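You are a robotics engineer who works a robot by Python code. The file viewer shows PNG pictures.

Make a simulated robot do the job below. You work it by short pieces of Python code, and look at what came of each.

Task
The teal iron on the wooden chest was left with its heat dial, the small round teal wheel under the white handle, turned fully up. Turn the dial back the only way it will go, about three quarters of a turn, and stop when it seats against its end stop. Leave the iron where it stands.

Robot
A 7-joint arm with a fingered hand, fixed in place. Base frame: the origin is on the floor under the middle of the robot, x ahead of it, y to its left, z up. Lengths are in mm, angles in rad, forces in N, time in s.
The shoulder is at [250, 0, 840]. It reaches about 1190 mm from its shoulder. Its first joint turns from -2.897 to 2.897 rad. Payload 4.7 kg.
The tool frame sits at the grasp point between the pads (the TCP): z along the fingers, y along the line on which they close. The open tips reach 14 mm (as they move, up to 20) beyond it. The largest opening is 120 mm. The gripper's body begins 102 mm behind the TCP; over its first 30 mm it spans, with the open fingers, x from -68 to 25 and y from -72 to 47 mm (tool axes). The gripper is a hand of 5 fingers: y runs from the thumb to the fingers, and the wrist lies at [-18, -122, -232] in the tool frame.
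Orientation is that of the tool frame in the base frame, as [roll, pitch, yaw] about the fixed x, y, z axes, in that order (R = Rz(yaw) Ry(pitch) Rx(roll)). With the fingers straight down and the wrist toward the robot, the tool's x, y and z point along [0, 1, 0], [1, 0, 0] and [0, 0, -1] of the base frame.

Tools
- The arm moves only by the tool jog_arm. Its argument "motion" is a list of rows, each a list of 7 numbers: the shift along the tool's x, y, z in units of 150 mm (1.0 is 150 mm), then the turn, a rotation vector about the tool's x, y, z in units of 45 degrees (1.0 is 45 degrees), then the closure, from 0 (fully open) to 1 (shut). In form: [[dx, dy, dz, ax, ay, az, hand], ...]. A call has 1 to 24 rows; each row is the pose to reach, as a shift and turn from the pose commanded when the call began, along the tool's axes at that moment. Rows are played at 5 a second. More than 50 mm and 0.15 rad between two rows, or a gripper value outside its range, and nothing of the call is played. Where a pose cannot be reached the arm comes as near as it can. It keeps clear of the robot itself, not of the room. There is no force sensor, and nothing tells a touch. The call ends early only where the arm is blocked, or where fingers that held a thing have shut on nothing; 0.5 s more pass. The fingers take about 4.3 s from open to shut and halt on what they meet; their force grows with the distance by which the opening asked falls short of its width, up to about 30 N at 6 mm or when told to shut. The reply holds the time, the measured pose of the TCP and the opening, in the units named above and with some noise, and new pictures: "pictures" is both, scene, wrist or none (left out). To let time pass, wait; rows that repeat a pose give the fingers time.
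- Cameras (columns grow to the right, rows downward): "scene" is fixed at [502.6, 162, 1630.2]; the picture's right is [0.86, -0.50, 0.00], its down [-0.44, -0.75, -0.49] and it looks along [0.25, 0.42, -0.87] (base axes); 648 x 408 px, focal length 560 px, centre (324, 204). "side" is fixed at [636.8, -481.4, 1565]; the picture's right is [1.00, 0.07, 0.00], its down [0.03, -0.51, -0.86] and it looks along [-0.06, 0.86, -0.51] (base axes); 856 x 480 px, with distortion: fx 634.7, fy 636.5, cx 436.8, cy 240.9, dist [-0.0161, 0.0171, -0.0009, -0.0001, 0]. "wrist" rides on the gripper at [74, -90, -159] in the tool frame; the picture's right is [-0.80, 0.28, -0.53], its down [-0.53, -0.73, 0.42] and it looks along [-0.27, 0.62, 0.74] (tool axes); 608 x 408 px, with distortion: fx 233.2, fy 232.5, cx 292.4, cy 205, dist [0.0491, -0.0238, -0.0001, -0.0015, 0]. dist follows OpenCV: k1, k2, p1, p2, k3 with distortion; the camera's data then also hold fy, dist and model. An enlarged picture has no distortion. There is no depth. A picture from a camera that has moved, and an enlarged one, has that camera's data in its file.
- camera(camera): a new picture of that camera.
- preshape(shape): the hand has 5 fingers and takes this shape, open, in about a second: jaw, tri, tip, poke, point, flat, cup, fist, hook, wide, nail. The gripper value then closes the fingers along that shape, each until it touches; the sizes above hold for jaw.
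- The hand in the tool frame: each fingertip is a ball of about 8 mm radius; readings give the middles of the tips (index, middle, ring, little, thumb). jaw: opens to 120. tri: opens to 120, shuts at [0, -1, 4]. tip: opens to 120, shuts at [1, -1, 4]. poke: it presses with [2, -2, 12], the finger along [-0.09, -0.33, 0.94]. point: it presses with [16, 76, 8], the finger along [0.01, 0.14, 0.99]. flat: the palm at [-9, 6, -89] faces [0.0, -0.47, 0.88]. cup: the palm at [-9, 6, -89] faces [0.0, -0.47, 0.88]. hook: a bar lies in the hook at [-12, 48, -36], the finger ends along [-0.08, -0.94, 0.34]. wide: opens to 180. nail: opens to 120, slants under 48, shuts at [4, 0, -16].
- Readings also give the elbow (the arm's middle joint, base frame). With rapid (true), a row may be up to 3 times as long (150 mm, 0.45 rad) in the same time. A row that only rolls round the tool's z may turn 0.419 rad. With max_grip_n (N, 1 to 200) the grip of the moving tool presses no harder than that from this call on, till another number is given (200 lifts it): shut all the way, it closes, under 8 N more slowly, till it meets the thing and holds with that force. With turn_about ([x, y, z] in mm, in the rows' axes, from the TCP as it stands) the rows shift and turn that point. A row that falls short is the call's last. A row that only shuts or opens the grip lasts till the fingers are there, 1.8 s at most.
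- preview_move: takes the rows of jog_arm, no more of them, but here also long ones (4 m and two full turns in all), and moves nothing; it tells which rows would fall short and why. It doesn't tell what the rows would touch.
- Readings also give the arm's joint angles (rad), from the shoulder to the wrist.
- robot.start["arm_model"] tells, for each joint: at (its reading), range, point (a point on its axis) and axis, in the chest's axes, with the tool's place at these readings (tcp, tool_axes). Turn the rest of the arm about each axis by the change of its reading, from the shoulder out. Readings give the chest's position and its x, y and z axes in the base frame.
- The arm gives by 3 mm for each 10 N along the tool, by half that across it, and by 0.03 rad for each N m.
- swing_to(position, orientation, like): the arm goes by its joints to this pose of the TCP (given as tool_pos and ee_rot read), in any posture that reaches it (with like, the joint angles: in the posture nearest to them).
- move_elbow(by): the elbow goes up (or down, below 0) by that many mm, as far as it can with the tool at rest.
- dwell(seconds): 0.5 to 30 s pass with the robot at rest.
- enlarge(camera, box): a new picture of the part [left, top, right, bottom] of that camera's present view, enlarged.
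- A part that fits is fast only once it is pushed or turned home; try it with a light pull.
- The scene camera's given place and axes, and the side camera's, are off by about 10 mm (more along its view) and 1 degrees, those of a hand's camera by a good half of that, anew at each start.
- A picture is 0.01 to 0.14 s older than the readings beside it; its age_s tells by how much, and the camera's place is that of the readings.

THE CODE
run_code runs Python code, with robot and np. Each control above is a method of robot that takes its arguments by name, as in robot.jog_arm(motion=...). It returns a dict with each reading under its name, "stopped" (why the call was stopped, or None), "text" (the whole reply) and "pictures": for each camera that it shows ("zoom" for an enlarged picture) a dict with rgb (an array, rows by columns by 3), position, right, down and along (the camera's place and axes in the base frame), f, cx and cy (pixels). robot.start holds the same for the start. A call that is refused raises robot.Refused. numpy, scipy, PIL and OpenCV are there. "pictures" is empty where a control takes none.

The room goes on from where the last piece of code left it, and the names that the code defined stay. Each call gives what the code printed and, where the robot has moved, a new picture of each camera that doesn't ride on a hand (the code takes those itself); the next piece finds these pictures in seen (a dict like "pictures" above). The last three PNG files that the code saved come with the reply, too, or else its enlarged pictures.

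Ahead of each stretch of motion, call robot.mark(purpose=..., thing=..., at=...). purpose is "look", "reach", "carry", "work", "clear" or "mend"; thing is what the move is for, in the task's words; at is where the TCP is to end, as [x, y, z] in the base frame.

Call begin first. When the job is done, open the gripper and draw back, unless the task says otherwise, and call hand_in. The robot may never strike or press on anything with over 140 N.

Request:
begin()

```text
The code runs in /workdir/runs/start0.
time_s: 0.0
tool_pos: [425.0, 248.8, 1036.0]
ee_rot: [3.141, 0.0, 1.57]
gripper_width: 119.7
shape: jaw
fingertips: [[6.8, 68.5, 3.9], [-12.8, 67.7, 5.4], [-32.4, 69.2, 0.2], [-51.0, 66.6, -22.2], [0.4, -68.8, 3.6]]
joint angles: [-1.347, -0.618, 0.215, 2.098, -0.648, 1.339, 1.468]
elbow: [207.5, -194.1, 1280.0]
chest position: [249.4, -0.9, 839.3]
chest axes: [[1.0, -0.0002, -0.0001], [0.0002, 1.0, 0.0], [0.0001, 0.0, 1.0]]
at 0 s; pictures: scene, side
```

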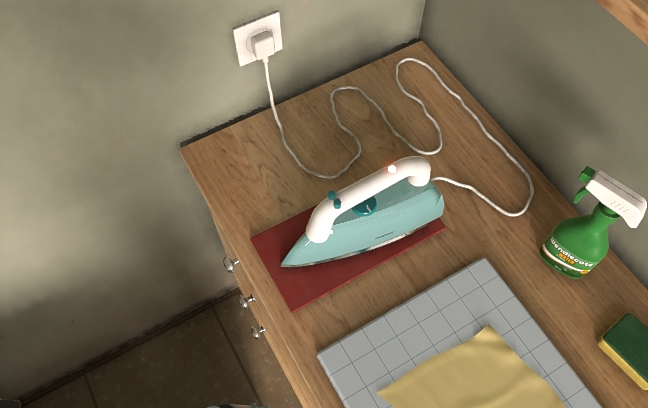

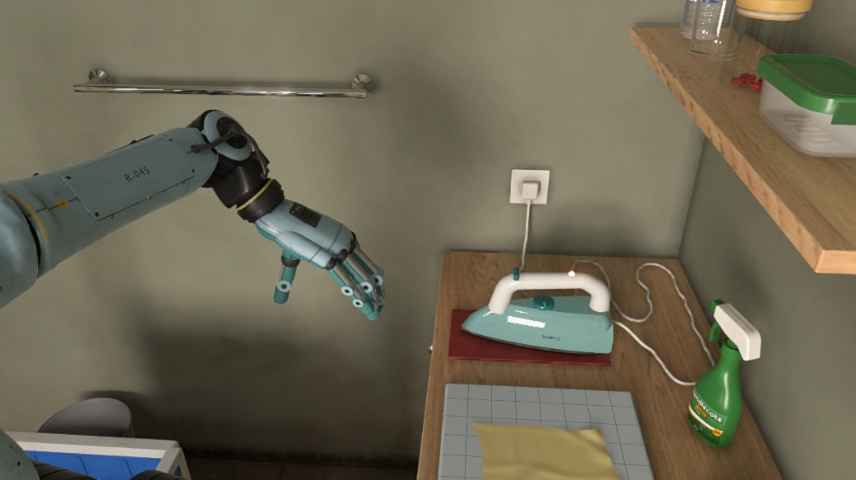

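```python
import json
print(robot.start.keys())
print(robot.start['text'])
print(robot.start['arm_model'])
from PIL import Image
def save(p,name):
    Image.fromarray(np.asarray(p['rgb']).astype(np.uint8)).save(name)
z1=robot.enlarge(camera='scene',box=[310,150,430,240])['pictures']['zoom']
z2=robot.enlarge(camera='side',box=[480,255,620,345])['pictures']['zoom']
save(z1,'z1.png');save(z2,'z2.png')
for z in (z1,z2): print({k:v for k,v in z.items() if k!='rgb'},z['rgb'].shape)
w=robot.camera(camera='wrist')['pictures']['wrist'];save(w,'w.png')
print({k:v for k,v in w.items() if k!='rgb'})
```

```text
dict_keys(['stopped', 'text', 'time_s', 'tool_pos', 'ee_rot', 'gripper_width', 'shape', 'fingertips', 'joint angles', 'elbow', 'chest position', 'chest axes', 'pictures', 'arm_model'])
time_s: 0.0
tool_pos: [425.0, 248.8, 1036.0]
ee_rot: [3.141, 0.0, 1.57]
gripper_width: 119.7
shape: jaw
fingertips: [[6.8, 68.5, 3.9], [-12.8, 67.7, 5.4], [-32.4, 69.2, 0.2], [-51.0, 66.6, -22.2], [0.4, -68.8, 3.6]]
joint angles: [-1.347, -0.618, 0.215, 2.098, -0.648, 1.339, 1.468]
elbow: [207.5, -194.1, 1280.0]
chest position: [249.4, -0.9, 839.3]
chest axes: [[1.0, -0.0002, -0.0001], [0.0002, 1.0, 0.0], [0.0001, 0.0, 1.0]]
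{'at': [-1.34827, -0.61767, 0.21485, 2.09789, -0.64752, 1.33814, 1.46747], 'range': [[-2.86234, 2.86234], [-1.46608, 2.05949], [-0.45379, 1.65806], [0.03491, 2.56563], [-2.86234, 2.86234], [-2.00713, 2.00713], [-3.00197, 3.00197]], 'point': [[-0.1, 0.0, -159.9], [-0.1, 0.0, 0.1], [-31.2, -137.7, 198.8], [-43.7, -192.8, 439.8], [-12.3, -53.8, 464.8], [52.1, 230.8, 428.4], [94.3, 230.8, 372.5]], 'axis': [[0.0001, 0.0, -1.0], [-0.9753, 0.2207, -0.0001], [-0.9753, 0.2207, -0.0001], [-0.9753, 0.2207, -0.0001], [0.219, 0.9678, -0.1238], [-0.7944, 0.1032, -0.5986], [0.6018, -0.0001, -0.7986]], 'slides': [False, False, False, False, False, False, False], 'tcp': [174.6, 248.6, 196.2], 'tool_axes': [[0.0002, 1.0, 0.0], [1.0, -0.0002, 0.0], [0.0, 0.0, -1.0]]}
{'position': array([ 502.6,  162. , 1630.2]), 'right': array([ 0.8642, -0.5031,  0.    ]), 'down': array([-0.4391, -0.7543, -0.4881]), 'along': array([ 0.2455,  0.4218, -0.8728]), 'f': 2540.9, 'cx': 115.5, 'cy': 244.8, 'age_s': 0.085} (408, 648, 3)
{'position': array([ 636.8, -481.4, 1565. ]), 'right': array([0.9978, 0.0661, 0.    ]), 'down': array([ 0.0336, -0.5063, -0.8617]), 'along': array([-0.057 ,  0.8598, -0.5074]), 'f': 3379.7, 'cx': -175.8, 'cy': -75.2, 'age_s': 0.094} (479, 856, 3)
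{'position': array([ 335.3,  322.6, 1194.8]), 'right': array([ 0.2784, -0.8041,  0.5254]), 'down': array([-0.7332, -0.5313, -0.4245]), 'along': array([ 0.6204, -0.2671, -0.7374]), 'f': 233.2, 'cx': 292.4, 'cy': 205.0, 'fy': 232.5, 'dist': array([ 0.0491, -0.0238, -0.0001, -0.0015,  0.    ]), 'model': 'radial', 'age_s': 0.106}
at 0 s; pictures: z1.png, z2.png, w.png
```

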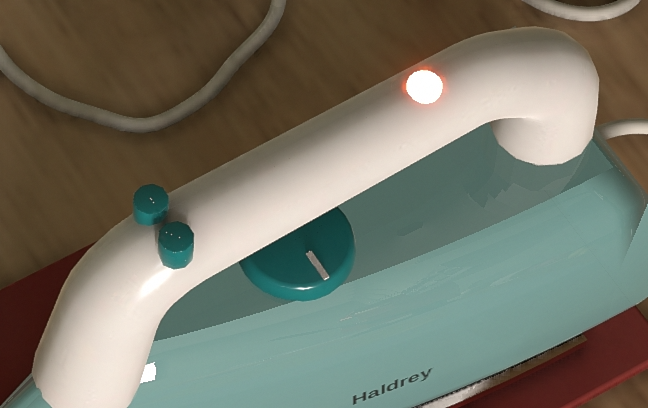

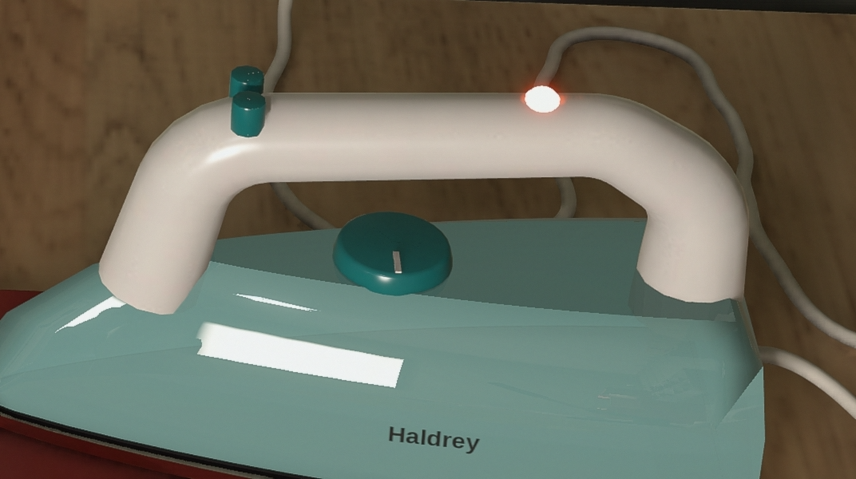

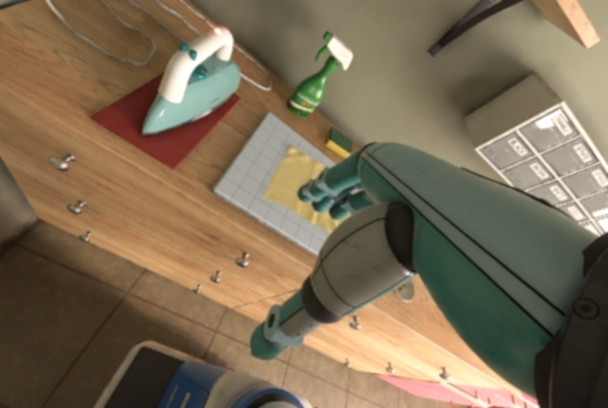

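```python
import cv2
from scipy.spatial.transform import Rotation as Rot
def ray(p,u,v):
    fx=p['f'];fy=p.get('fy',fx)
    if 'dist' in p:
        K=np.array([[fx,0,p['cx']],[0,fy,p['cy']],[0,0,1.]])
        x,y=cv2.undistortPoints(np.array([[[u,v]]],float),K,np.array(p['dist']))[0,0]
    else: x=(u-p['cx'])/fx;y=(v-p['cy'])/fy
    d=x*np.array(p['right'])+y*np.array(p['down'])+np.array(p['along'])
    return np.array(p['position'],float),d/np.linalg.norm(d)
def tri(*rs):
    A=np.zeros((3,3));b=np.zeros(3)
    for o,d in rs:
        M=np.eye(3)-np.outer(d,d);A+=M;b+=M@o
    X=np.linalg.solve(A,b)
    return X.round(1),[round(float(np.linalg.norm(np.cross(X-o,d))),1) for o,d in rs]
def proj(p,X):
    X=np.atleast_2d(X)-p['position']
    c=np.stack([X@p['right'],X@p['down'],X@p['along']],1)
    fx=p['f'];fy=p.get('fy',fx)
    K=np.array([[fx,0,p['cx']],[0,fy,p['cy']],[0,0,1.]])
    return cv2.projectPoints(c,np.zeros(3),np.zeros(3),K,np.array(p.get('dist',np.zeros(5))))[0][:,0]
def onz(r,z):
    o,d=r;return (o+d*(z-o[2])/d[2]).round(1)
for n,a,b in [('lamp',(424,86),(542,98)),('btnfar',(151,199),(246,74)),('btnnear',(176,236),(248,99)),('mark in',(309,252),(396,252)),('mark out',(325,278),(398,272)),('H',(358,398),(394,434)),('y',(427,376),(473,444))]:
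    print(n,tri(ray(z1,*a),ray(z2,*b)))
S=robot.start['pictures'];print(S.keys())
sc=S['scene'];sd=S['side']
for n,a,b,c in [('mat FL',(251,238),(452,309),(93,117)),('mat NL',(293,311),(448,359),(174,168)),('mat NR',(446,227),(610,365),(239,97)),('tip',(281,265),(462,327),(143,133)),('lamp',(392,169),(572,273),(217,31)),('board FL',(317,354),(446,384),(214,189)),('board FR',(485,258),(630,391),(270,113))]:
    print(n,tri(ray(sc,*a),ray(sd,*b)),tri(ray(sc,*a),ray(sd,*b),ray(w,*c)))
z3=robot.enlarge(camera='wrist',box=[130,20,260,140])['pictures']['zoom'];save(z3,'z3.png')
z4=robot.enlarge(camera='side',box=[230,170,430,330])['pictures']['zoom'];save(z4,'z4.png')
z5=robot.enlarge(camera='side',box=[430,240,660,380])['pictures']['zoom'];save(z5,'z5.png')
```

```text
lamp (array([819. , 503.7, 924.3]), [0.2, 0.2])
btnfar (array([718.5, 511.3, 925.1]), [0.8, 0.8])
btnnear (array([718.5, 495.6, 925. ]), [0.7, 0.7])
mark in (array([774.3, 496.8, 862.2]), [0.7, 0.7])
mark out (array([774. , 485.8, 861.5]), [0.5, 0.5])
H (array([775.4, 459.9, 810.6]), [1.0, 1.0])
y (array([801.8, 454.6, 811.7]), [0.5, 0.5])
dict_keys(['scene', 'wrist', 'side'])
mat FL (array([600.5, 577.8, 779. ]), [2.5, 2.5]) (array([600.6, 568.6, 785.8]), [6.0, 2.2, 5.3])
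mat NL (array([600.6, 433.3, 770.2]), [3.4, 3.4]) (array([600.5, 424.7, 779.1]), [6.6, 3.4, 4.6])
mat NR (array([899. , 431.2, 774.3]), [1.9, 1.9]) (array([896.6, 425.4, 780. ]), [4.4, 1.8, 3.3])
tip (array([621.4, 505.3, 789.6]), [0.5, 0.5]) (array([621. , 497.7, 795.4]), [5.0, 0.0, 5.0])
lamp (array([819.3, 503.6, 925.1]), [0.4, 0.4]) (array([817.5, 496.4, 929.4]), [4.7, 1.0, 4.9])
board FL (array([599.7, 352.7, 782.2]), [2.0, 2.0]) (array([599.2, 344.7, 791.4]), [6.4, 2.0, 4.9])
board FR (array([916. , 349.4, 787.8]), [0.0, 0.0]) (array([912.1, 341.4, 793.2]), [6.6, 2.1, 8.0])
at 0 s; pictures: z3.png, z4.png, z5.png
```

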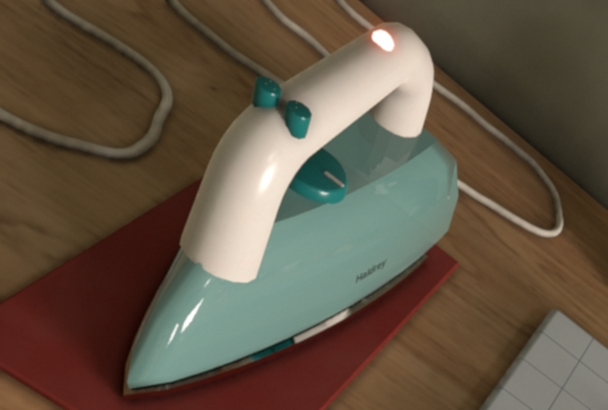

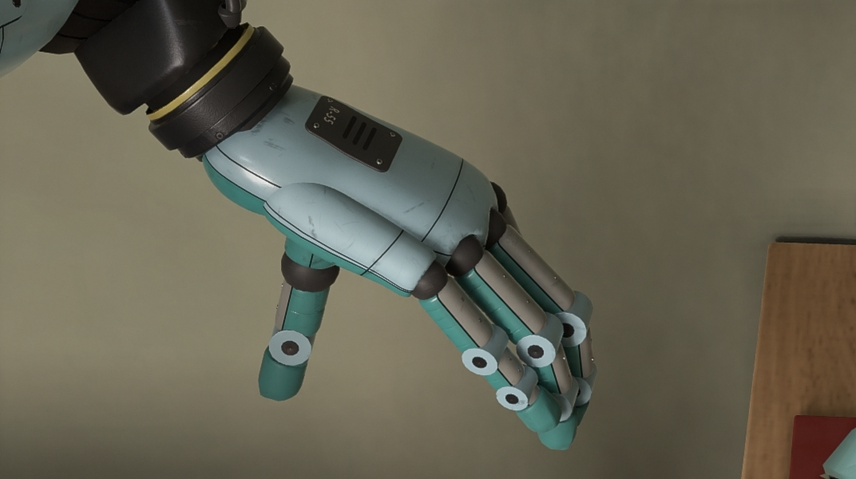

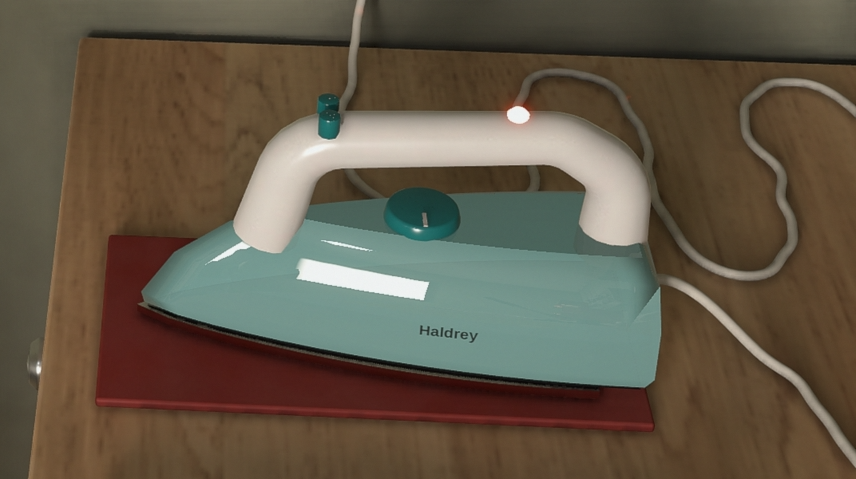

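```python
def Rof(r): return Rot.from_euler('xyz',r['ee_rot']).as_matrix()
def tipsW(r): return np.array(r['tool_pos'])+np.array(r['fingertips'])@Rof(r).T
def overlay(p,pts,name,rad=8,scale=1):
    im=np.asarray(p['rgb']).astype(np.uint8).copy()
    im=cv2.resize(im,None,fx=scale,fy=scale,interpolation=cv2.INTER_CUBIC)
    for X,uv in zip(pts,proj(p,pts)):
        d=(X-p['position'])@p['along']
        cv2.circle(im,tuple(int(round((c+.5)*scale-.5)) for c in uv),int(rad*p['f']/d*scale),(255,0,0),1)
    Image.fromarray(im).save(name)
r0=robot.start
overlay(z4,tipsW(r0),'o1.png')
z6=robot.enlarge(camera='wrist',box=[200,130,450,380])['pictures']['zoom']
overlay(z6,tipsW(r0),'o2.png',scale=2)
z7=robot.enlarge(camera='side',box=[515,283,575,323])['pictures']['zoom'];save(z7,'z7.png')
print({k:v for k,v in z7.items() if k!='rgb'})
```

```text
{'position': array([ 636.8, -481.4, 1565. ]), 'right': array([0.9978, 0.0661, 0.    ]), 'down': array([ 0.0336, -0.5063, -0.8617]), 'along': array([-0.057 ,  0.8598, -0.5074]), 'f': 7609.5, 'cx': -870.6, 'cy': -503.9, 'age_s': 0.094}
at 0 s; pictures: o1.png, o2.png, z7.png
```

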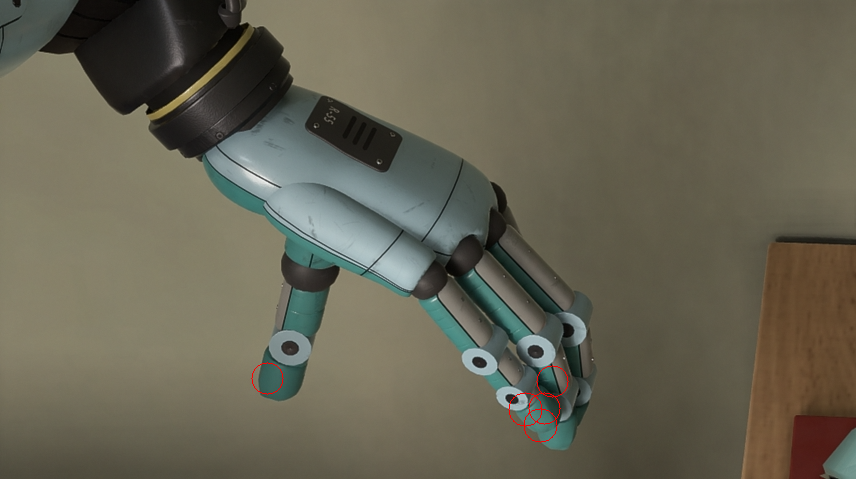

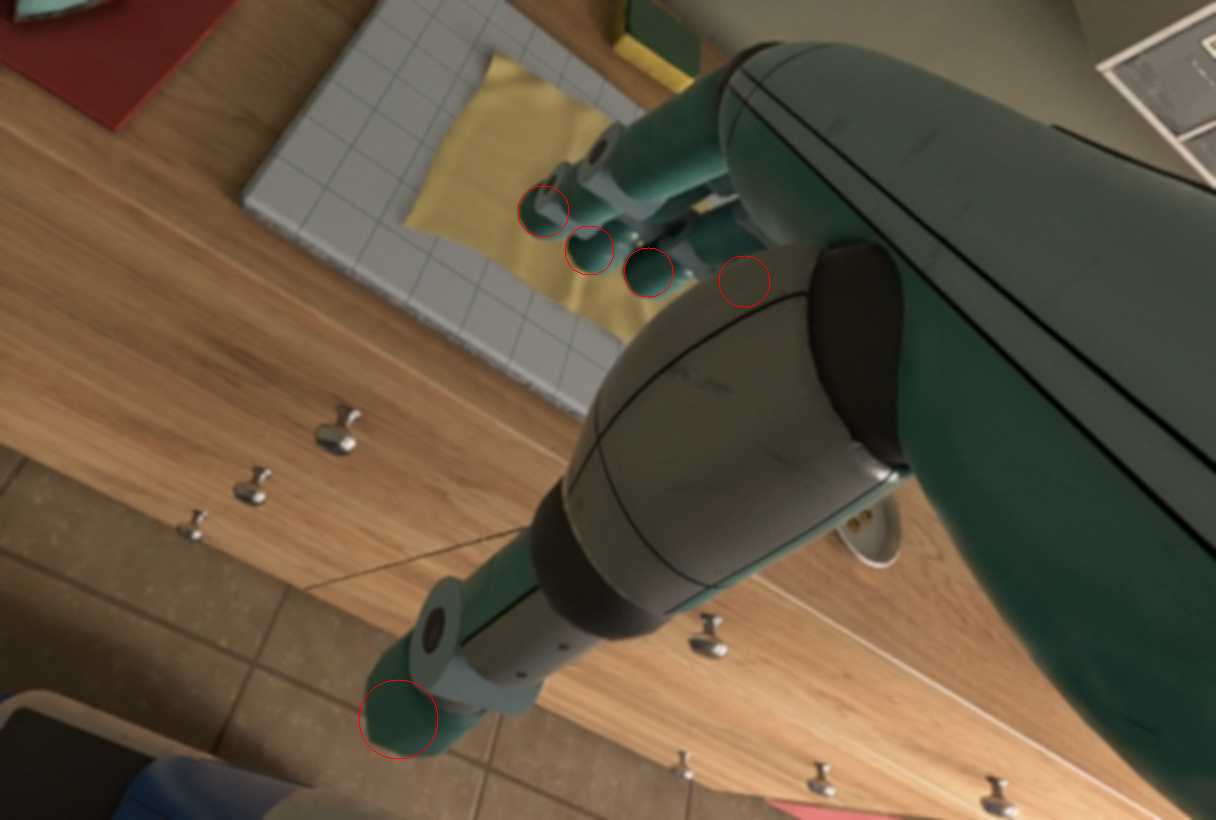

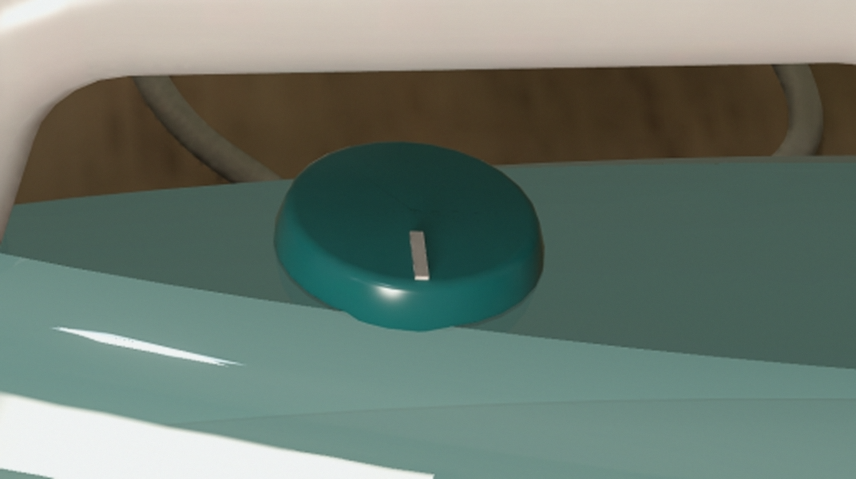

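```python
robot.mark(purpose='reach',thing='heat dial',at=[700,440,900])
r1=robot.preshape(shape='point');print(r1['text'])
z8=robot.enlarge(camera='side',box=[230,170,430,330])['pictures']['zoom']
overlay(z8,tipsW(r1),'o1.png',scale=1.5)
z9=robot.enlarge(camera='wrist',box=[200,110,450,330])['pictures']['zoom']
overlay(z9,tipsW(r1),'o2.png',scale=2)
```

```text
time_s: 1.6
tool_pos: [424.9, 248.9, 1036.2]
ee_rot: [3.141, 0.0, 1.569]
gripper_width: 0.0
shape: point
fingertips: [[14.1, 74.1, 2.3], [-11.6, -9.1, -65.9], [-28.5, -12.5, -71.9], [-45.0, -12.1, -73.3], [22.2, 46.1, -28.8]]
joint angles: [-1.349, -0.618, 0.215, 2.098, -0.648, 1.339, 1.468]
elbow: [206.3, -192.8, 1280.4]
chest position: [249.4, -0.9, 839.3]
chest axes: [[1.0, 0.0, -0.0001], [0.0, 1.0, 0.0], [0.0001, 0.0, 1.0]]
at 2 s; pictures: scene, side, o1.png, o2.png
```

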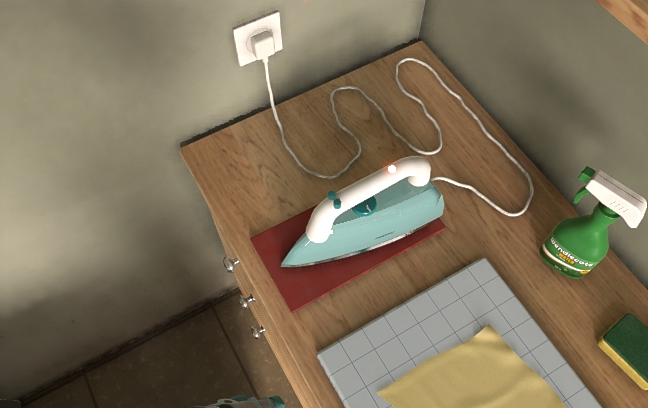

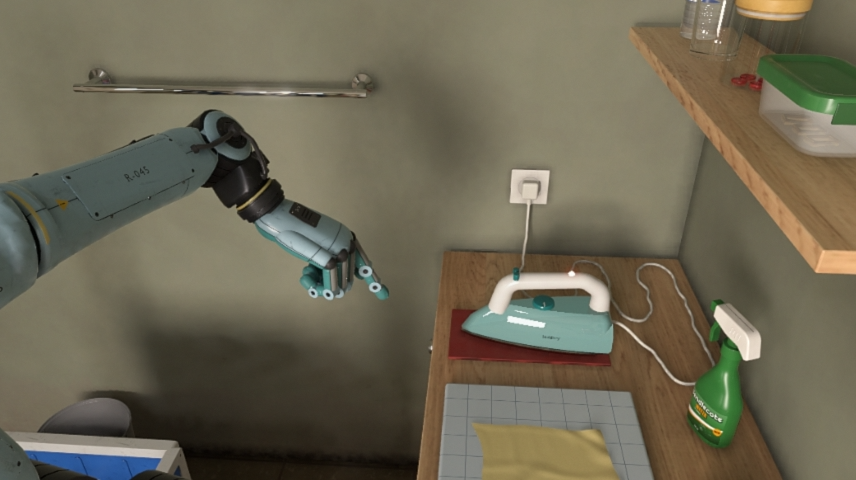

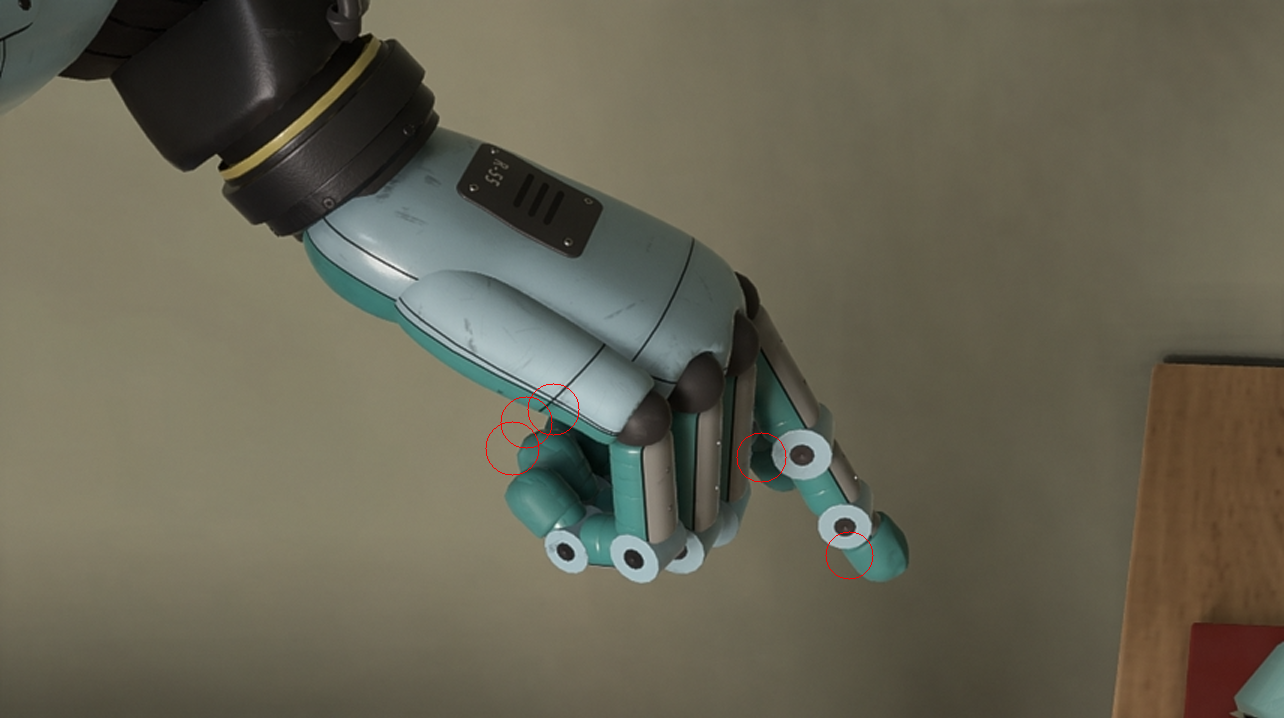

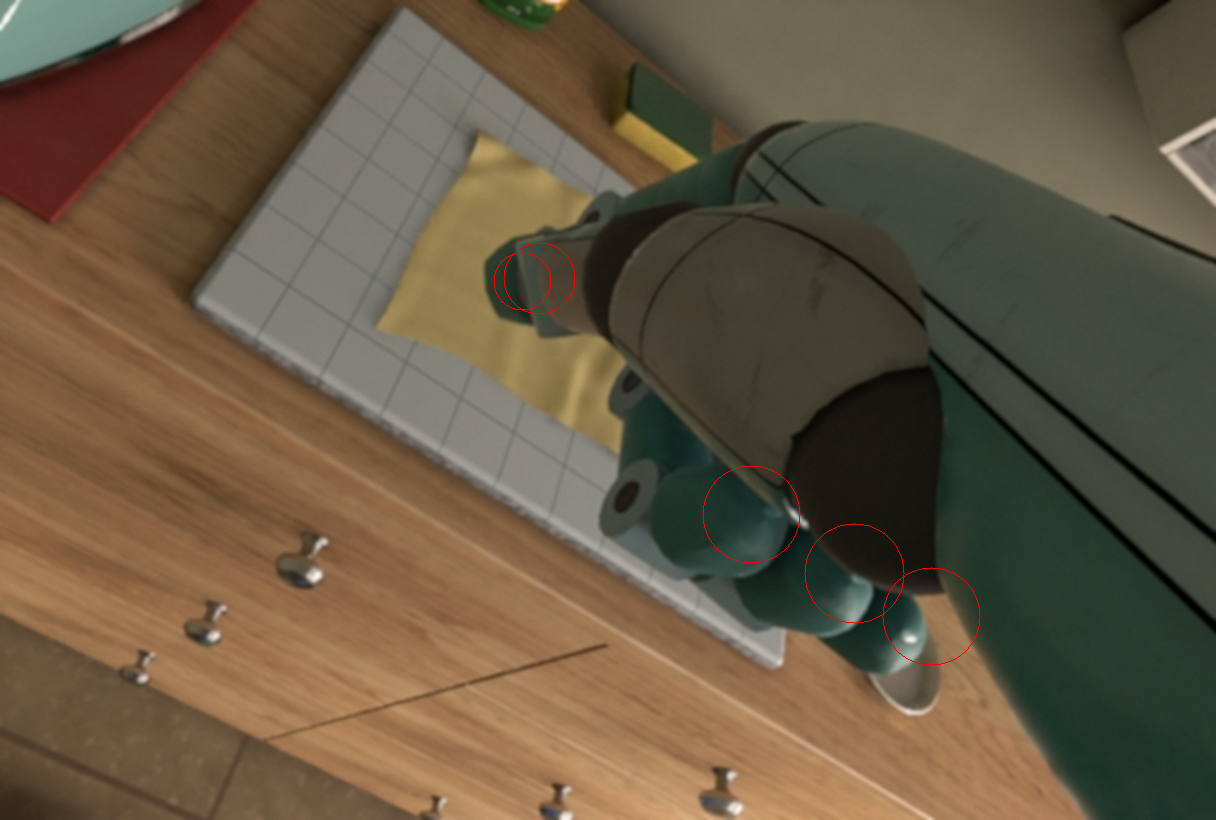

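```python
r=robot.enlarge(camera='side',box=[295,230,415,310]);print(r['text']);print(r.keys())
z8=r['pictures']['zoom']
overlay(z8,tipsW(r1),'o1.png',scale=1.5)
z10=robot.enlarge(camera='scene',box=[190,360,310,408])['pictures']['zoom']
overlay(z10,tipsW(r1),'o2.png',scale=1.5)
```

```text
5.99 times; it has an f, cx and cy of its own
dict_keys(['stopped', 'text', '5.99 times; it has an f, cx and cy of its own', 'pictures'])
at 2 s; pictures: o1.png, o2.png
```

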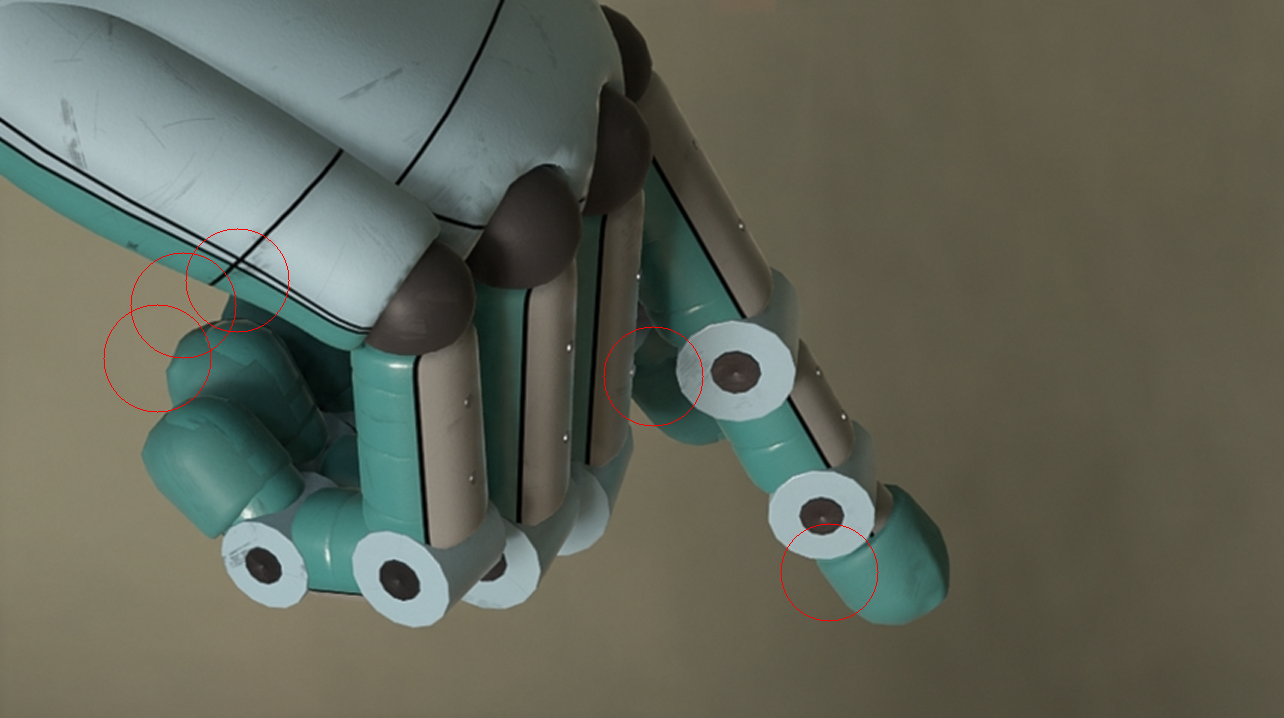

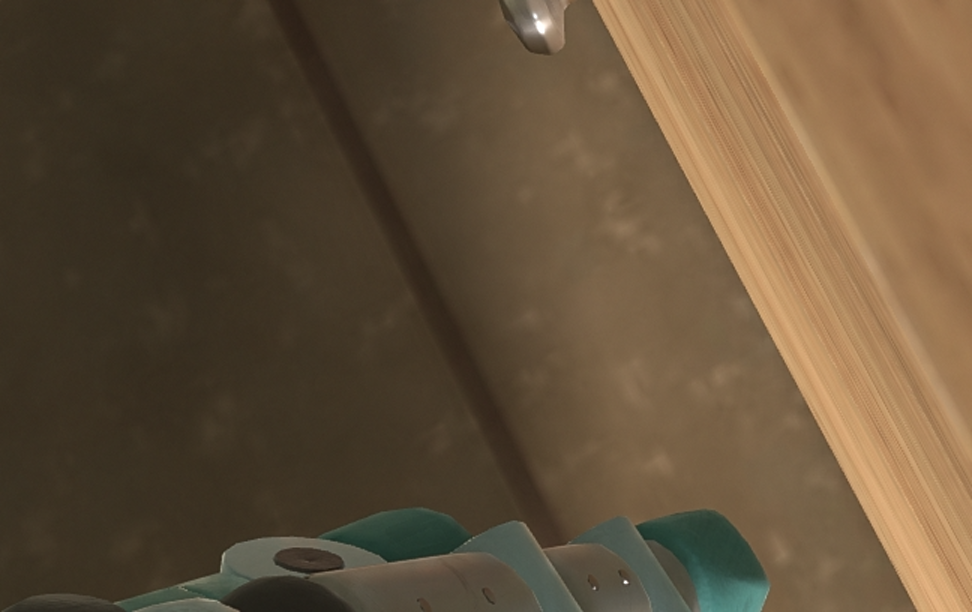

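```python
r2=robot.dwell(seconds=0.5);print(r2['text'])
r=robot.enlarge(camera='side',box=[295,230,415,310])
z8=r['pictures']['zoom']
overlay(z8,tipsW(r2),'o1.png',scale=1.5)
print({k:v for k,v in z8.items() if k!='rgb'})
```

```text
time_s: 2.1
tool_pos: [424.9, 248.8, 1036.0]
ee_rot: [3.141, 0.0, 1.57]
gripper_width: 0.0
shape: point
fingertips: [[16.2, 69.7, 2.4], [-12.3, -7.7, -68.3], [-28.7, -12.2, -75.0], [-43.9, -12.5, -78.9], [21.6, 37.5, -31.8]]
joint angles: [-1.349, -0.618, 0.215, 2.098, -0.648, 1.339, 1.468]
elbow: [203.9, -192.9, 1279.4]
chest position: [249.4, -0.9, 839.3]
chest axes: [[1.0, 0.0, -0.0001], [0.0, 1.0, 0.0], [0.0001, 0.0, 1.0]]
{'position': array([ 636.8, -481.4, 1565. ]), 'right': array([0.9978, 0.0661, 0.    ]), 'down': array([ 0.0336, -0.5063, -0.8617]), 'along': array([-0.057 ,  0.8598, -0.5074]), 'f': 3804.8, 'cx': 918.8, 'cy': 65.1, 'age_s': 0.079}
at 2 s; pictures: scene, side, o1.png
```

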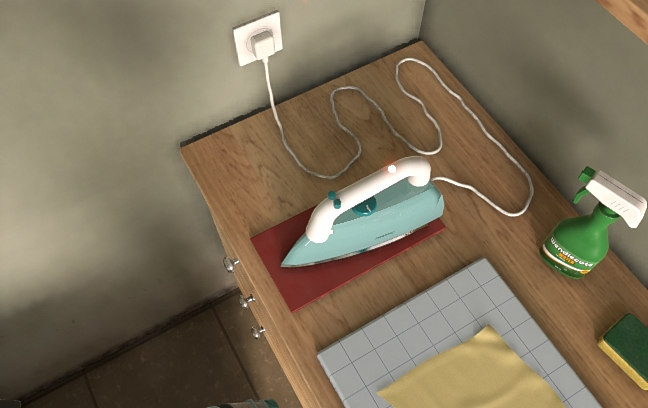

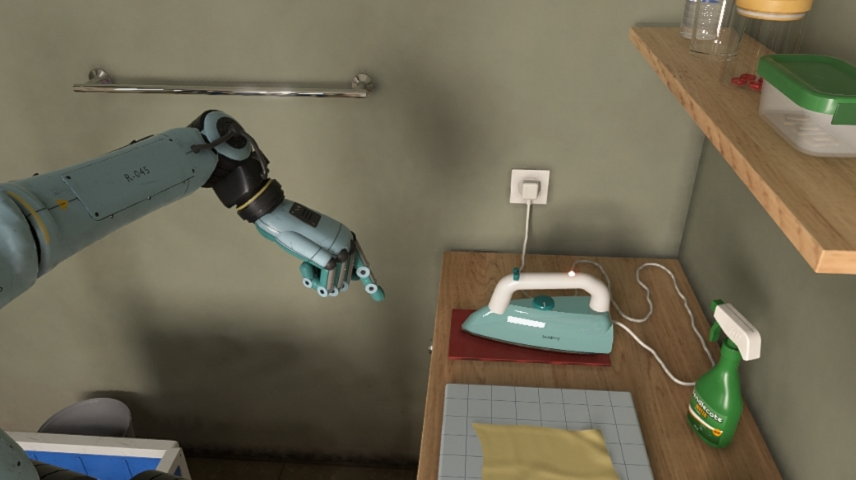

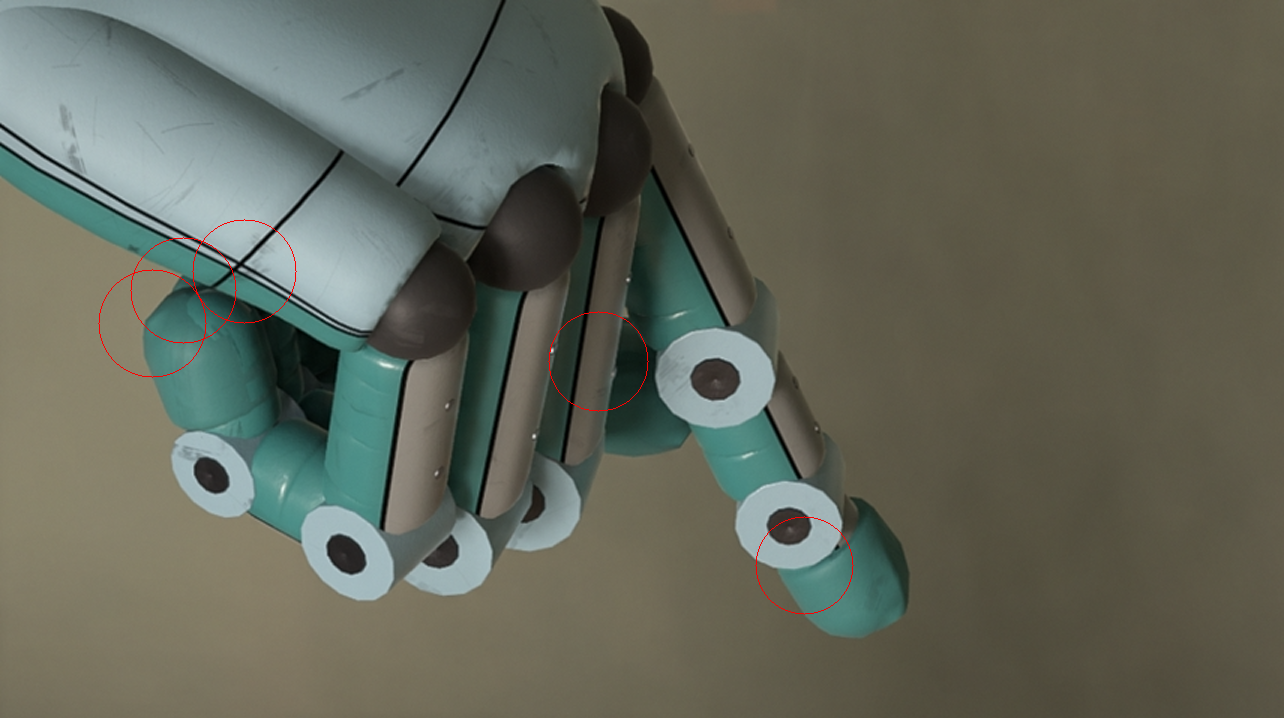

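```python
def ony(r,y):
    o,d=r;return (o+d*(y-o[1])/d[1]).round(1)
Y0=503.5
for u,t,b in [(290,93,182),(400,93,180),(500,93,178),(580,93,177)]:
    c=ony(ray(z2,u,(t+b)/2),Y0);print('handle',c,'dia',(b-t)/z2['f']*((c-z2['position'])@z2['along']))
for uv in [(140,285),(170,200),(215,150),(690,270),(697,210)]: print('pillar',ony(ray(z2,*uv),Y0))
print('dial centre',ony(ray(z7,409,211),Y0), 'dia',(543-275)/z7['f']*1195)
z11=robot.enlarge(camera='scene',box=[330,180,400,230])['pictures']['zoom']
def crop(p,box,s,name,gam=1):
    im=np.asarray(p['rgb']).astype(np.uint8)[box[1]:box[3],box[0]:box[2]]
    im=(255*(im/255.)**gam).astype(np.uint8)
    Image.fromarray(cv2.resize(im,None,fx=s,fy=s,interpolation=cv2.INTER_CUBIC)).save(name)
crop(z7,(250,120,570,350),4,'c1.png',.6);crop(z11,(180,120,480,340),4,'c2.png',.6)
```

```text
handle [734.  503.5 904.2] dia 30.98334824392698
handle [771.9 503.5 906.3] dia 30.20405388052194
handle [806.1 503.5 908.2] dia 29.43643382548747
handle [833.3 503.5 909.6] dia 29.033933284019295
pillar [685.1 503.5 838.2]
pillar [693.9 503.5 875.8]
pillar [708.4 503.5 897.8]
pillar [878.  503.5 854.2]
pillar [877.1 503.5 880. ]
dial centre [773.1 503.5 861.2] dia 42.086865102831986
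at 2 s; pictures: c1.png, c2.png
```

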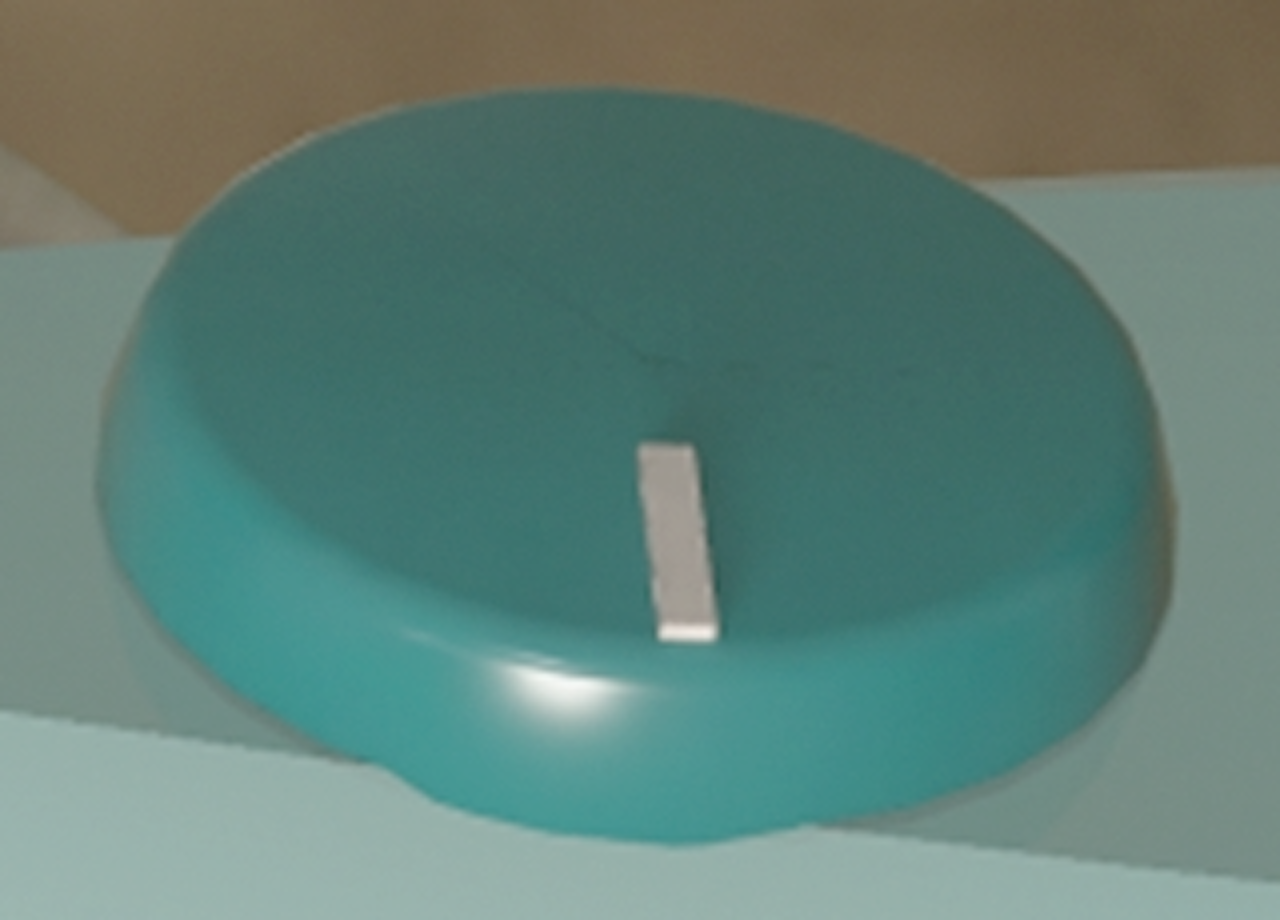

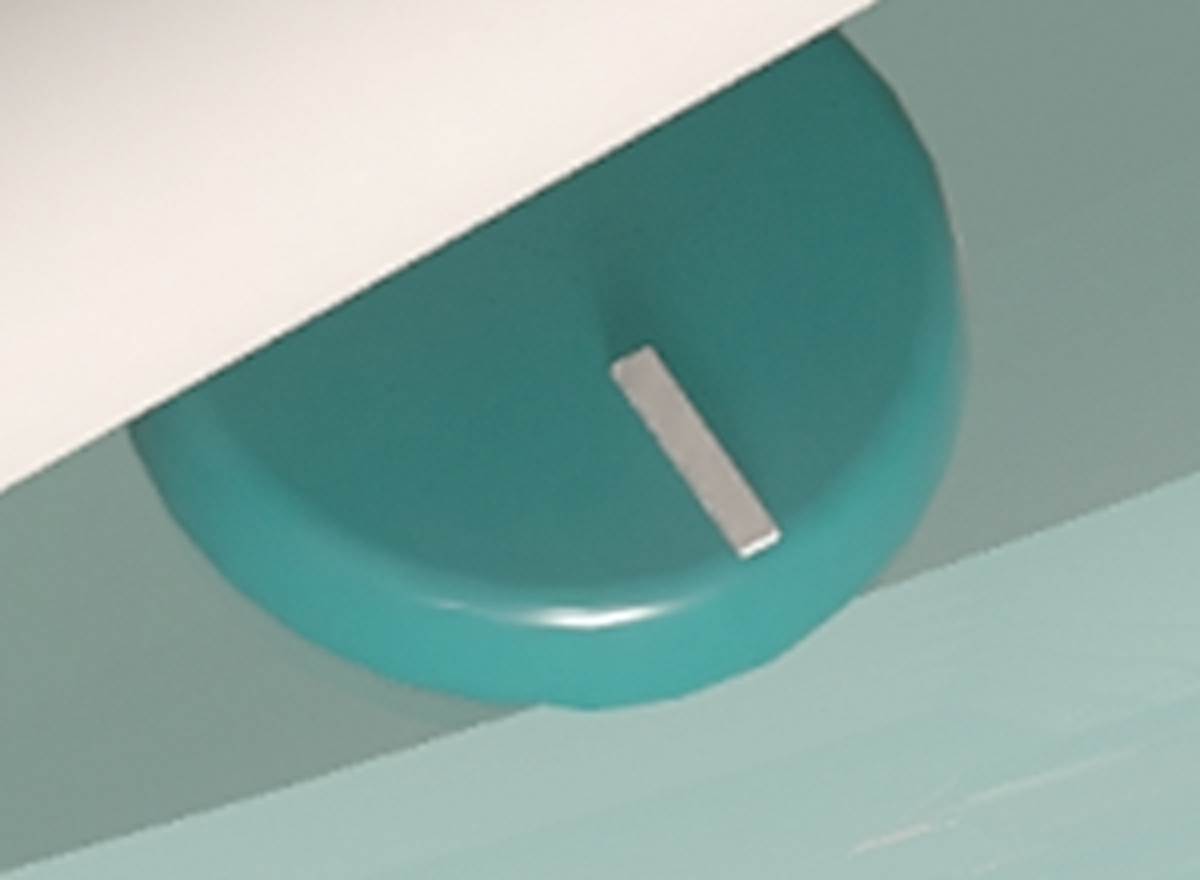

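```python
from scipy.optimize import least_squares
f1=lambda L:(np.array(L,float)+.5)/4-.5+[250,120]
f2=lambda L:(np.array(L,float)+.5)/4-.5+[180,120]
t1=f1([(180,238),(240,180),(310,135),(400,103),(500,89),(610,86),(720,98),(830,122),(930,160),(1000,198),(1080,265),(1130,335)])
b1=f1([(98,480),(110,550),(160,630),(250,700),(380,765),(930,805),(1040,760),(1140,670),(1172,590)])
t2=f2([(840,32),(890,85),(930,155)])
b2=f2([(130,430),(170,515),(230,585),(310,645),(400,685),(500,704),(860,595),(915,525),(950,450)])
def circ(c,n,r,N=720):
    n=n/np.linalg.norm(n);e1=np.cross([0,1,0],n);e1/=np.linalg.norm(e1);e2=np.cross(n,e1)
    a=np.linspace(0,2*np.pi,N);return c+r*(np.outer(np.cos(a),e1)+np.outer(np.sin(a),e2))
def rres(p,uvs,c,n,r):
    out=[]
    for uv in uvs:
        o,d=ray(p,*uv);X=o+d*((c-o)@n)/(d@n);out.append(np.linalg.norm(X-c)-r)
    return out
def res(x):
    c=x[:3];n=np.array([x[3],x[4],1]);n/=np.linalg.norm(n);off=np.array([x[8],0,0])
    return rres(z7,t1,c,n,x[5])+rres(z7,b1,c-n*x[7],n,x[6])+rres(z11,t2,c+off,n,x[5])+rres(z11,b2,c+off-n*x[7],n,x[6])+[x[4]*20]
s=least_squares(res,[773,503,861,0.05,0,19,21,8,0]);print(s.x.round(3),np.round(s.fun,2))
print('centre pt',ony(ray(z7,*f1([(650,358)])[0]),503.5))
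print(tri(ray(z7,*f1([(666,445)])[0]),ray(z11,*f2([(631,356)])[0])),tri(ray(z7,*f1([(688,626)])[0]),ray(z11,*f2([(758,541)])[0])))
# deck edges
for a,b in [((212,261),(217,239)),((300,277),(300,230)),((500,307),(497,220)),((630,316),(627,217))]:
    ra,rb=ray(z2,*a),ray(z2,*b)
    zz=least_squares(lambda z:[(ra[0]+ra[1]*(z[0]-ra[0][2])/ra[1][2])[1]+(rb[0]+rb[1]*(z[0]-rb[0][2])/rb[1][2])[1]-2*Y0],[850]).x[0]
    print(onz(ra,zz),onz(rb,zz))
```

```text
[7.73766e+02 5.04618e+02 8.60210e+02 4.00000e-03 4.00000e-03 1.94500e+01
 2.09900e+01 6.97400e+00 1.37100e+00] [ 0.01 -0.15  0.03  0.12 -0.04 -0.04 -0.09  0.03  0.06  0.08 -0.01 -0.01
  0.01  0.19  0.26 -0.06 -0.26  0.06  0.07  0.01  0.03 -0.13  0.04  0.11
 -0.18 -0.03 -0.    0.07  0.08 -0.05  0.07 -0.09 -0.16  0.09]
centre pt [773.6 503.5 861.6]
(array([774.1, 496.7, 862.6]), [0.6, 0.6]) (array([774.1, 485.3, 862.3]), [0.6, 0.6])
[709.6 496.8 854.9] [711.8 510.2 854.9]
[740.2 489.3 854.9] [741.8 517.7 854.9]
[808.8 477.3 854.1] [813.2 529.7 854.1]
[852.9 473.8 855.1] [859.9 533.2 855.1]
at 2 s; pictures: none, as the robot has not moved
```

```python
C=np.array([774,503.5,861.5])
Tt=np.array([16.2,72,1.5]);ft=np.array([0.07,0.42,0.9]);ft/=np.linalg.norm(ft)
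def Rgoal(tilt,roll,yaw):
    ut=np.array([1.,0,0]);ut-=ft*(ut@ft);ut/=np.linalg.norm(ut);st=np.cross(ft,ut)
    A=np.stack([ut,st,ft],1)
    B=np.stack([[0,0,1],[1,0,0],[0,1,0]],1).astype(float)
    B=Rot.from_euler('z',-yaw,degrees=True).as_matrix()@Rot.from_euler('x',-tilt,degrees=True).as_matrix()@Rot.from_euler('y',-roll,degrees=True).as_matrix()@B
    return B@A.T
parts={'tip':(Tt,8.5),'dist':(Tt-10*ft,10),'dip':(Tt-21*ft,11),'mid':(Tt-36*ft,9.5),'pip':(Tt-52*ft,12),'thumb':(np.array([21.6,37.5,-30]),11),'thIP':(np.array([21,15,-27]),13),
'mPIP':(np.array([-12,25,-42]),12),'rPIP':(np.array([-32,20,-44]),12),'lPIP':(np.array([-54,14,-47]),13),'lDIP':(np.array([-48,-10,-57]),12),'lMCP':(np.array([-56,20,-92]),13),'heel':(np.array([-50,-50,-130]),20),'wr1':(np.array([-18,-70,-165]),45),'wrist':(np.array([-18,-122,-232]),65),'cam':(np.array([74,-90,-159]),30)}
def segd(X,a,b):
    a=np.array(a,float);b=np.array(b,float);t=np.clip((X-a)@(b-a)/((b-a)@(b-a)),0,1);return np.linalg.norm(X-a-t*(b-a))
H=[(685,503.5,838),(694,503.5,876),(708,503.5,898),(734,503.5,904.2),(845,503.5,909),(877,503.5,885),(878,503.5,854)]
def dh(X): return min(segd(X,H[i],H[i+1])-(19 if i in(0,5) else 15.5) for i in range(6))
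def db(X):
    P=[(0,503.5,855),(0,480,855),(0,462,835),(0,452,805),(0,450,775),(0,350,775),(0,350,792),(0,0,792)]
    return min(segd(X*[0,1,1],P[i],P[i+1]) for i in range(len(P)-1))
for cfg in [(20,0,0),(25,0,0),(25,20,0),(25,30,0),(25,45,0),(22,30,0),(25,30,15),(28,30,0)]:
    R=Rgoal(*cfg);mh={};mb={}
    for a in np.radians(np.arange(120,430,10)):
        tip=C+[14*np.cos(a),14*np.sin(a),8]
        for k,(p,rr) in parts.items():
            X=tip+R@(p-Tt);mh[k]=min(mh.get(k,1e9),dh(X)-rr);mb[k]=min(mb.get(k,1e9),db(X)-rr)
    print(cfg,'H',{k:round(v) for k,v in mh.items() if v<20},'B',{k:round(v) for k,v in mb.items() if v<60})
```

```text
(20, 0, 0) H {'tip': 12, 'dist': 7, 'dip': 3, 'mid': 7, 'pip': 14, 'thumb': 2, 'thIP': 4} B {'tip': 6, 'dist': 8, 'dip': 11, 'mid': 17, 'pip': 23, 'thumb': 26, 'thIP': 27, 'mPIP': 19, 'rPIP': 17, 'lPIP': 22, 'lDIP': 42, 'lMCP': 43}
(25, 0, 0) H {'tip': 12, 'dist': 6, 'dip': 2, 'mid': 4, 'pip': 10, 'thumb': -2, 'thIP': 1} B {'tip': 6, 'dist': 9, 'dip': 12, 'mid': 20, 'pip': 26, 'thumb': 29, 'thIP': 30, 'mPIP': 23, 'rPIP': 22, 'lPIP': 27, 'lDIP': 46, 'lMCP': 54}
(25, 20, 0) H {'tip': 12, 'dist': 6, 'dip': 2, 'mid': 4, 'pip': 10, 'thumb': 4, 'thIP': 10} B {'tip': 6, 'dist': 9, 'dip': 12, 'mid': 20, 'pip': 26, 'thumb': 23, 'thIP': 19, 'mPIP': 21, 'rPIP': 21, 'lPIP': 28, 'lDIP': 46, 'lMCP': 55}
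(25, 30, 0) H {'tip': 12, 'dist': 6, 'dip': 2, 'mid': 4, 'pip': 10, 'thumb': 7, 'thIP': 16} B {'tip': 6, 'dist': 9, 'dip': 12, 'mid': 20, 'pip': 26, 'thumb': 20, 'thIP': 15, 'mPIP': 20, 'rPIP': 21, 'lPIP': 28, 'lDIP': 42, 'lMCP': 59}
(25, 45, 0) H {'tip': 12, 'dist': 6, 'dip': 2, 'mid': 4, 'pip': 10, 'thumb': 11} B {'tip': 6, 'dist': 9, 'dip': 12, 'mid': 20, 'pip': 26, 'thumb': 16, 'thIP': 11, 'mPIP': 20, 'rPIP': 21, 'lPIP': 28, 'lDIP': 41}
(22, 30, 0) H {'tip': 12, 'dist': 7, 'dip': 3, 'mid': 6, 'pip': 12, 'thumb': 8, 'thIP': 18} B {'tip': 6, 'dist': 8, 'dip': 11, 'mid': 18, 'pip': 24, 'thumb': 18, 'thIP': 13, 'mPIP': 17, 'rPIP': 18, 'lPIP': 25, 'lDIP': 38, 'lMCP': 52, 'heel': 54}
(25, 30, 15) H {'tip': 12, 'dist': 6, 'dip': 1, 'mid': 3, 'pip': 9, 'thumb': 1, 'thIP': 3} B {'tip': 6, 'dist': 9, 'dip': 12, 'mid': 20, 'pip': 26, 'thumb': 20, 'thIP': 11, 'mPIP': 17, 'rPIP': 18, 'lPIP': 26, 'lDIP': 41, 'lMCP': 58}
(28, 30, 0) H {'tip': 12, 'dist': 6, 'dip': 1, 'mid': 2, 'pip': 8, 'thumb': 5, 'thIP': 14} B {'tip': 6, 'dist': 9, 'dip': 13, 'mid': 22, 'pip': 28, 'thumb': 22, 'thIP': 17, 'mPIP': 23, 'rPIP': 24, 'lPIP': 31, 'lDIP': 47}
at 2 s; pictures: none, as the robot has not moved
```

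```python
Rg=Rgoal(21,15,-4)
cmdR=Rot.from_euler('xyz',[np.pi,0,np.pi/2]).as_matrix();cmdP=np.array([425.,248.8,1036.])
def rows_for(poses,hand=0.):
    out=[]
    for P,R in poses:
        out.append(list(cmdR.T@(P-cmdP)/150)+list(Rot.from_matrix(cmdR.T@R).as_rotvec()/(np.pi/4))+[hand])
    return [[float(x) for x in r] for r in out]
tip0=cmdP+cmdR@Tt;tip1=np.array([760,440,899.])
rv=Rot.from_matrix(cmdR.T@Rg).as_rotvec();print(np.linalg.norm(rv),Rg.round(2))
N=18;poses=[]
ctrl=np.array([715,335,950.])
for i in range(1,N+1):
    t=i/N;s=.5*t+.5*(3*t*t-2*t**3)
    R=cmdR@Rot.from_rotvec(rv*s).as_matrix()
    s2=.3*t+.7*(3*t*t-2*t**3)
    tip=(1-s2)**2*tip0+2*s2*(1-s2)*ctrl+s2**2*tip1
    poses.append((tip-R@Tt,R))
    print(tip.round(),(tip+R@(parts['wrist'][0]-Tt)).round(),(tip+R@(parts['lPIP'][0]-Tt)).round())
print(robot.preview_move(motion=rows_for(poses))['text'])
```

```text
1.200525243034577 [[-0.29  0.85 -0.45]
 [ 0.39  0.53  0.75]
 [ 0.87  0.04 -0.48]]
[ 507.  268. 1031.] [ 316.  223. 1264.] [ 451.  195. 1077.]
[ 521.  273. 1025.] [ 334.  214. 1258.] [ 467.  197. 1069.]
[ 540.  280. 1018.] [ 356.  204. 1250.] [ 488.  200. 1058.]
[ 560.  288. 1009.] [ 383.  194. 1239.] [ 511.  205. 1046.]
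[ 583.  297. 1000.] [ 412.  184. 1226.] [ 537.  210. 1032.]
[606. 307. 990.] [ 443.  174. 1211.] [ 564.  217. 1017.]
[629. 319. 979.] [ 475.  164. 1193.] [ 590.  226. 1001.]
[651. 331. 969.] [ 506.  156. 1173.] [616. 235. 984.]
[672. 344. 958.] [ 537.  150. 1152.] [640. 246. 967.]
[690. 357. 948.] [ 567.  145. 1130.] [663. 258. 951.]
[707. 370. 939.] [ 594.  141. 1107.] [683. 270. 935.]
[721. 384. 930.] [ 619.  140. 1084.] [700. 283. 920.]
[733. 396. 923.] [ 642.  140. 1061.] [715. 296. 905.]
[742. 408. 916.] [ 661.  141. 1039.] [727. 309. 893.]
[749. 419. 910.] [ 677.  143. 1019.] [737. 321. 881.]
[754. 428. 905.] [ 691.  145. 1001.] [744. 331. 872.]
[758. 435. 901.] [702. 147. 986.] [749. 339. 864.]
[760. 440. 899.] [709. 148. 974.] [753. 345. 859.]
every row is in reach
fingertips at the last pose, as now bent (base frame): [[757.0, 440.0, 898.0], [731.0, 334.0, 905.0], [735.0, 320.0, 893.0], [741.0, 311.0, 882.0], [744.0, 398.0, 918.0]]
at 2 s; pictures: scene, side
```

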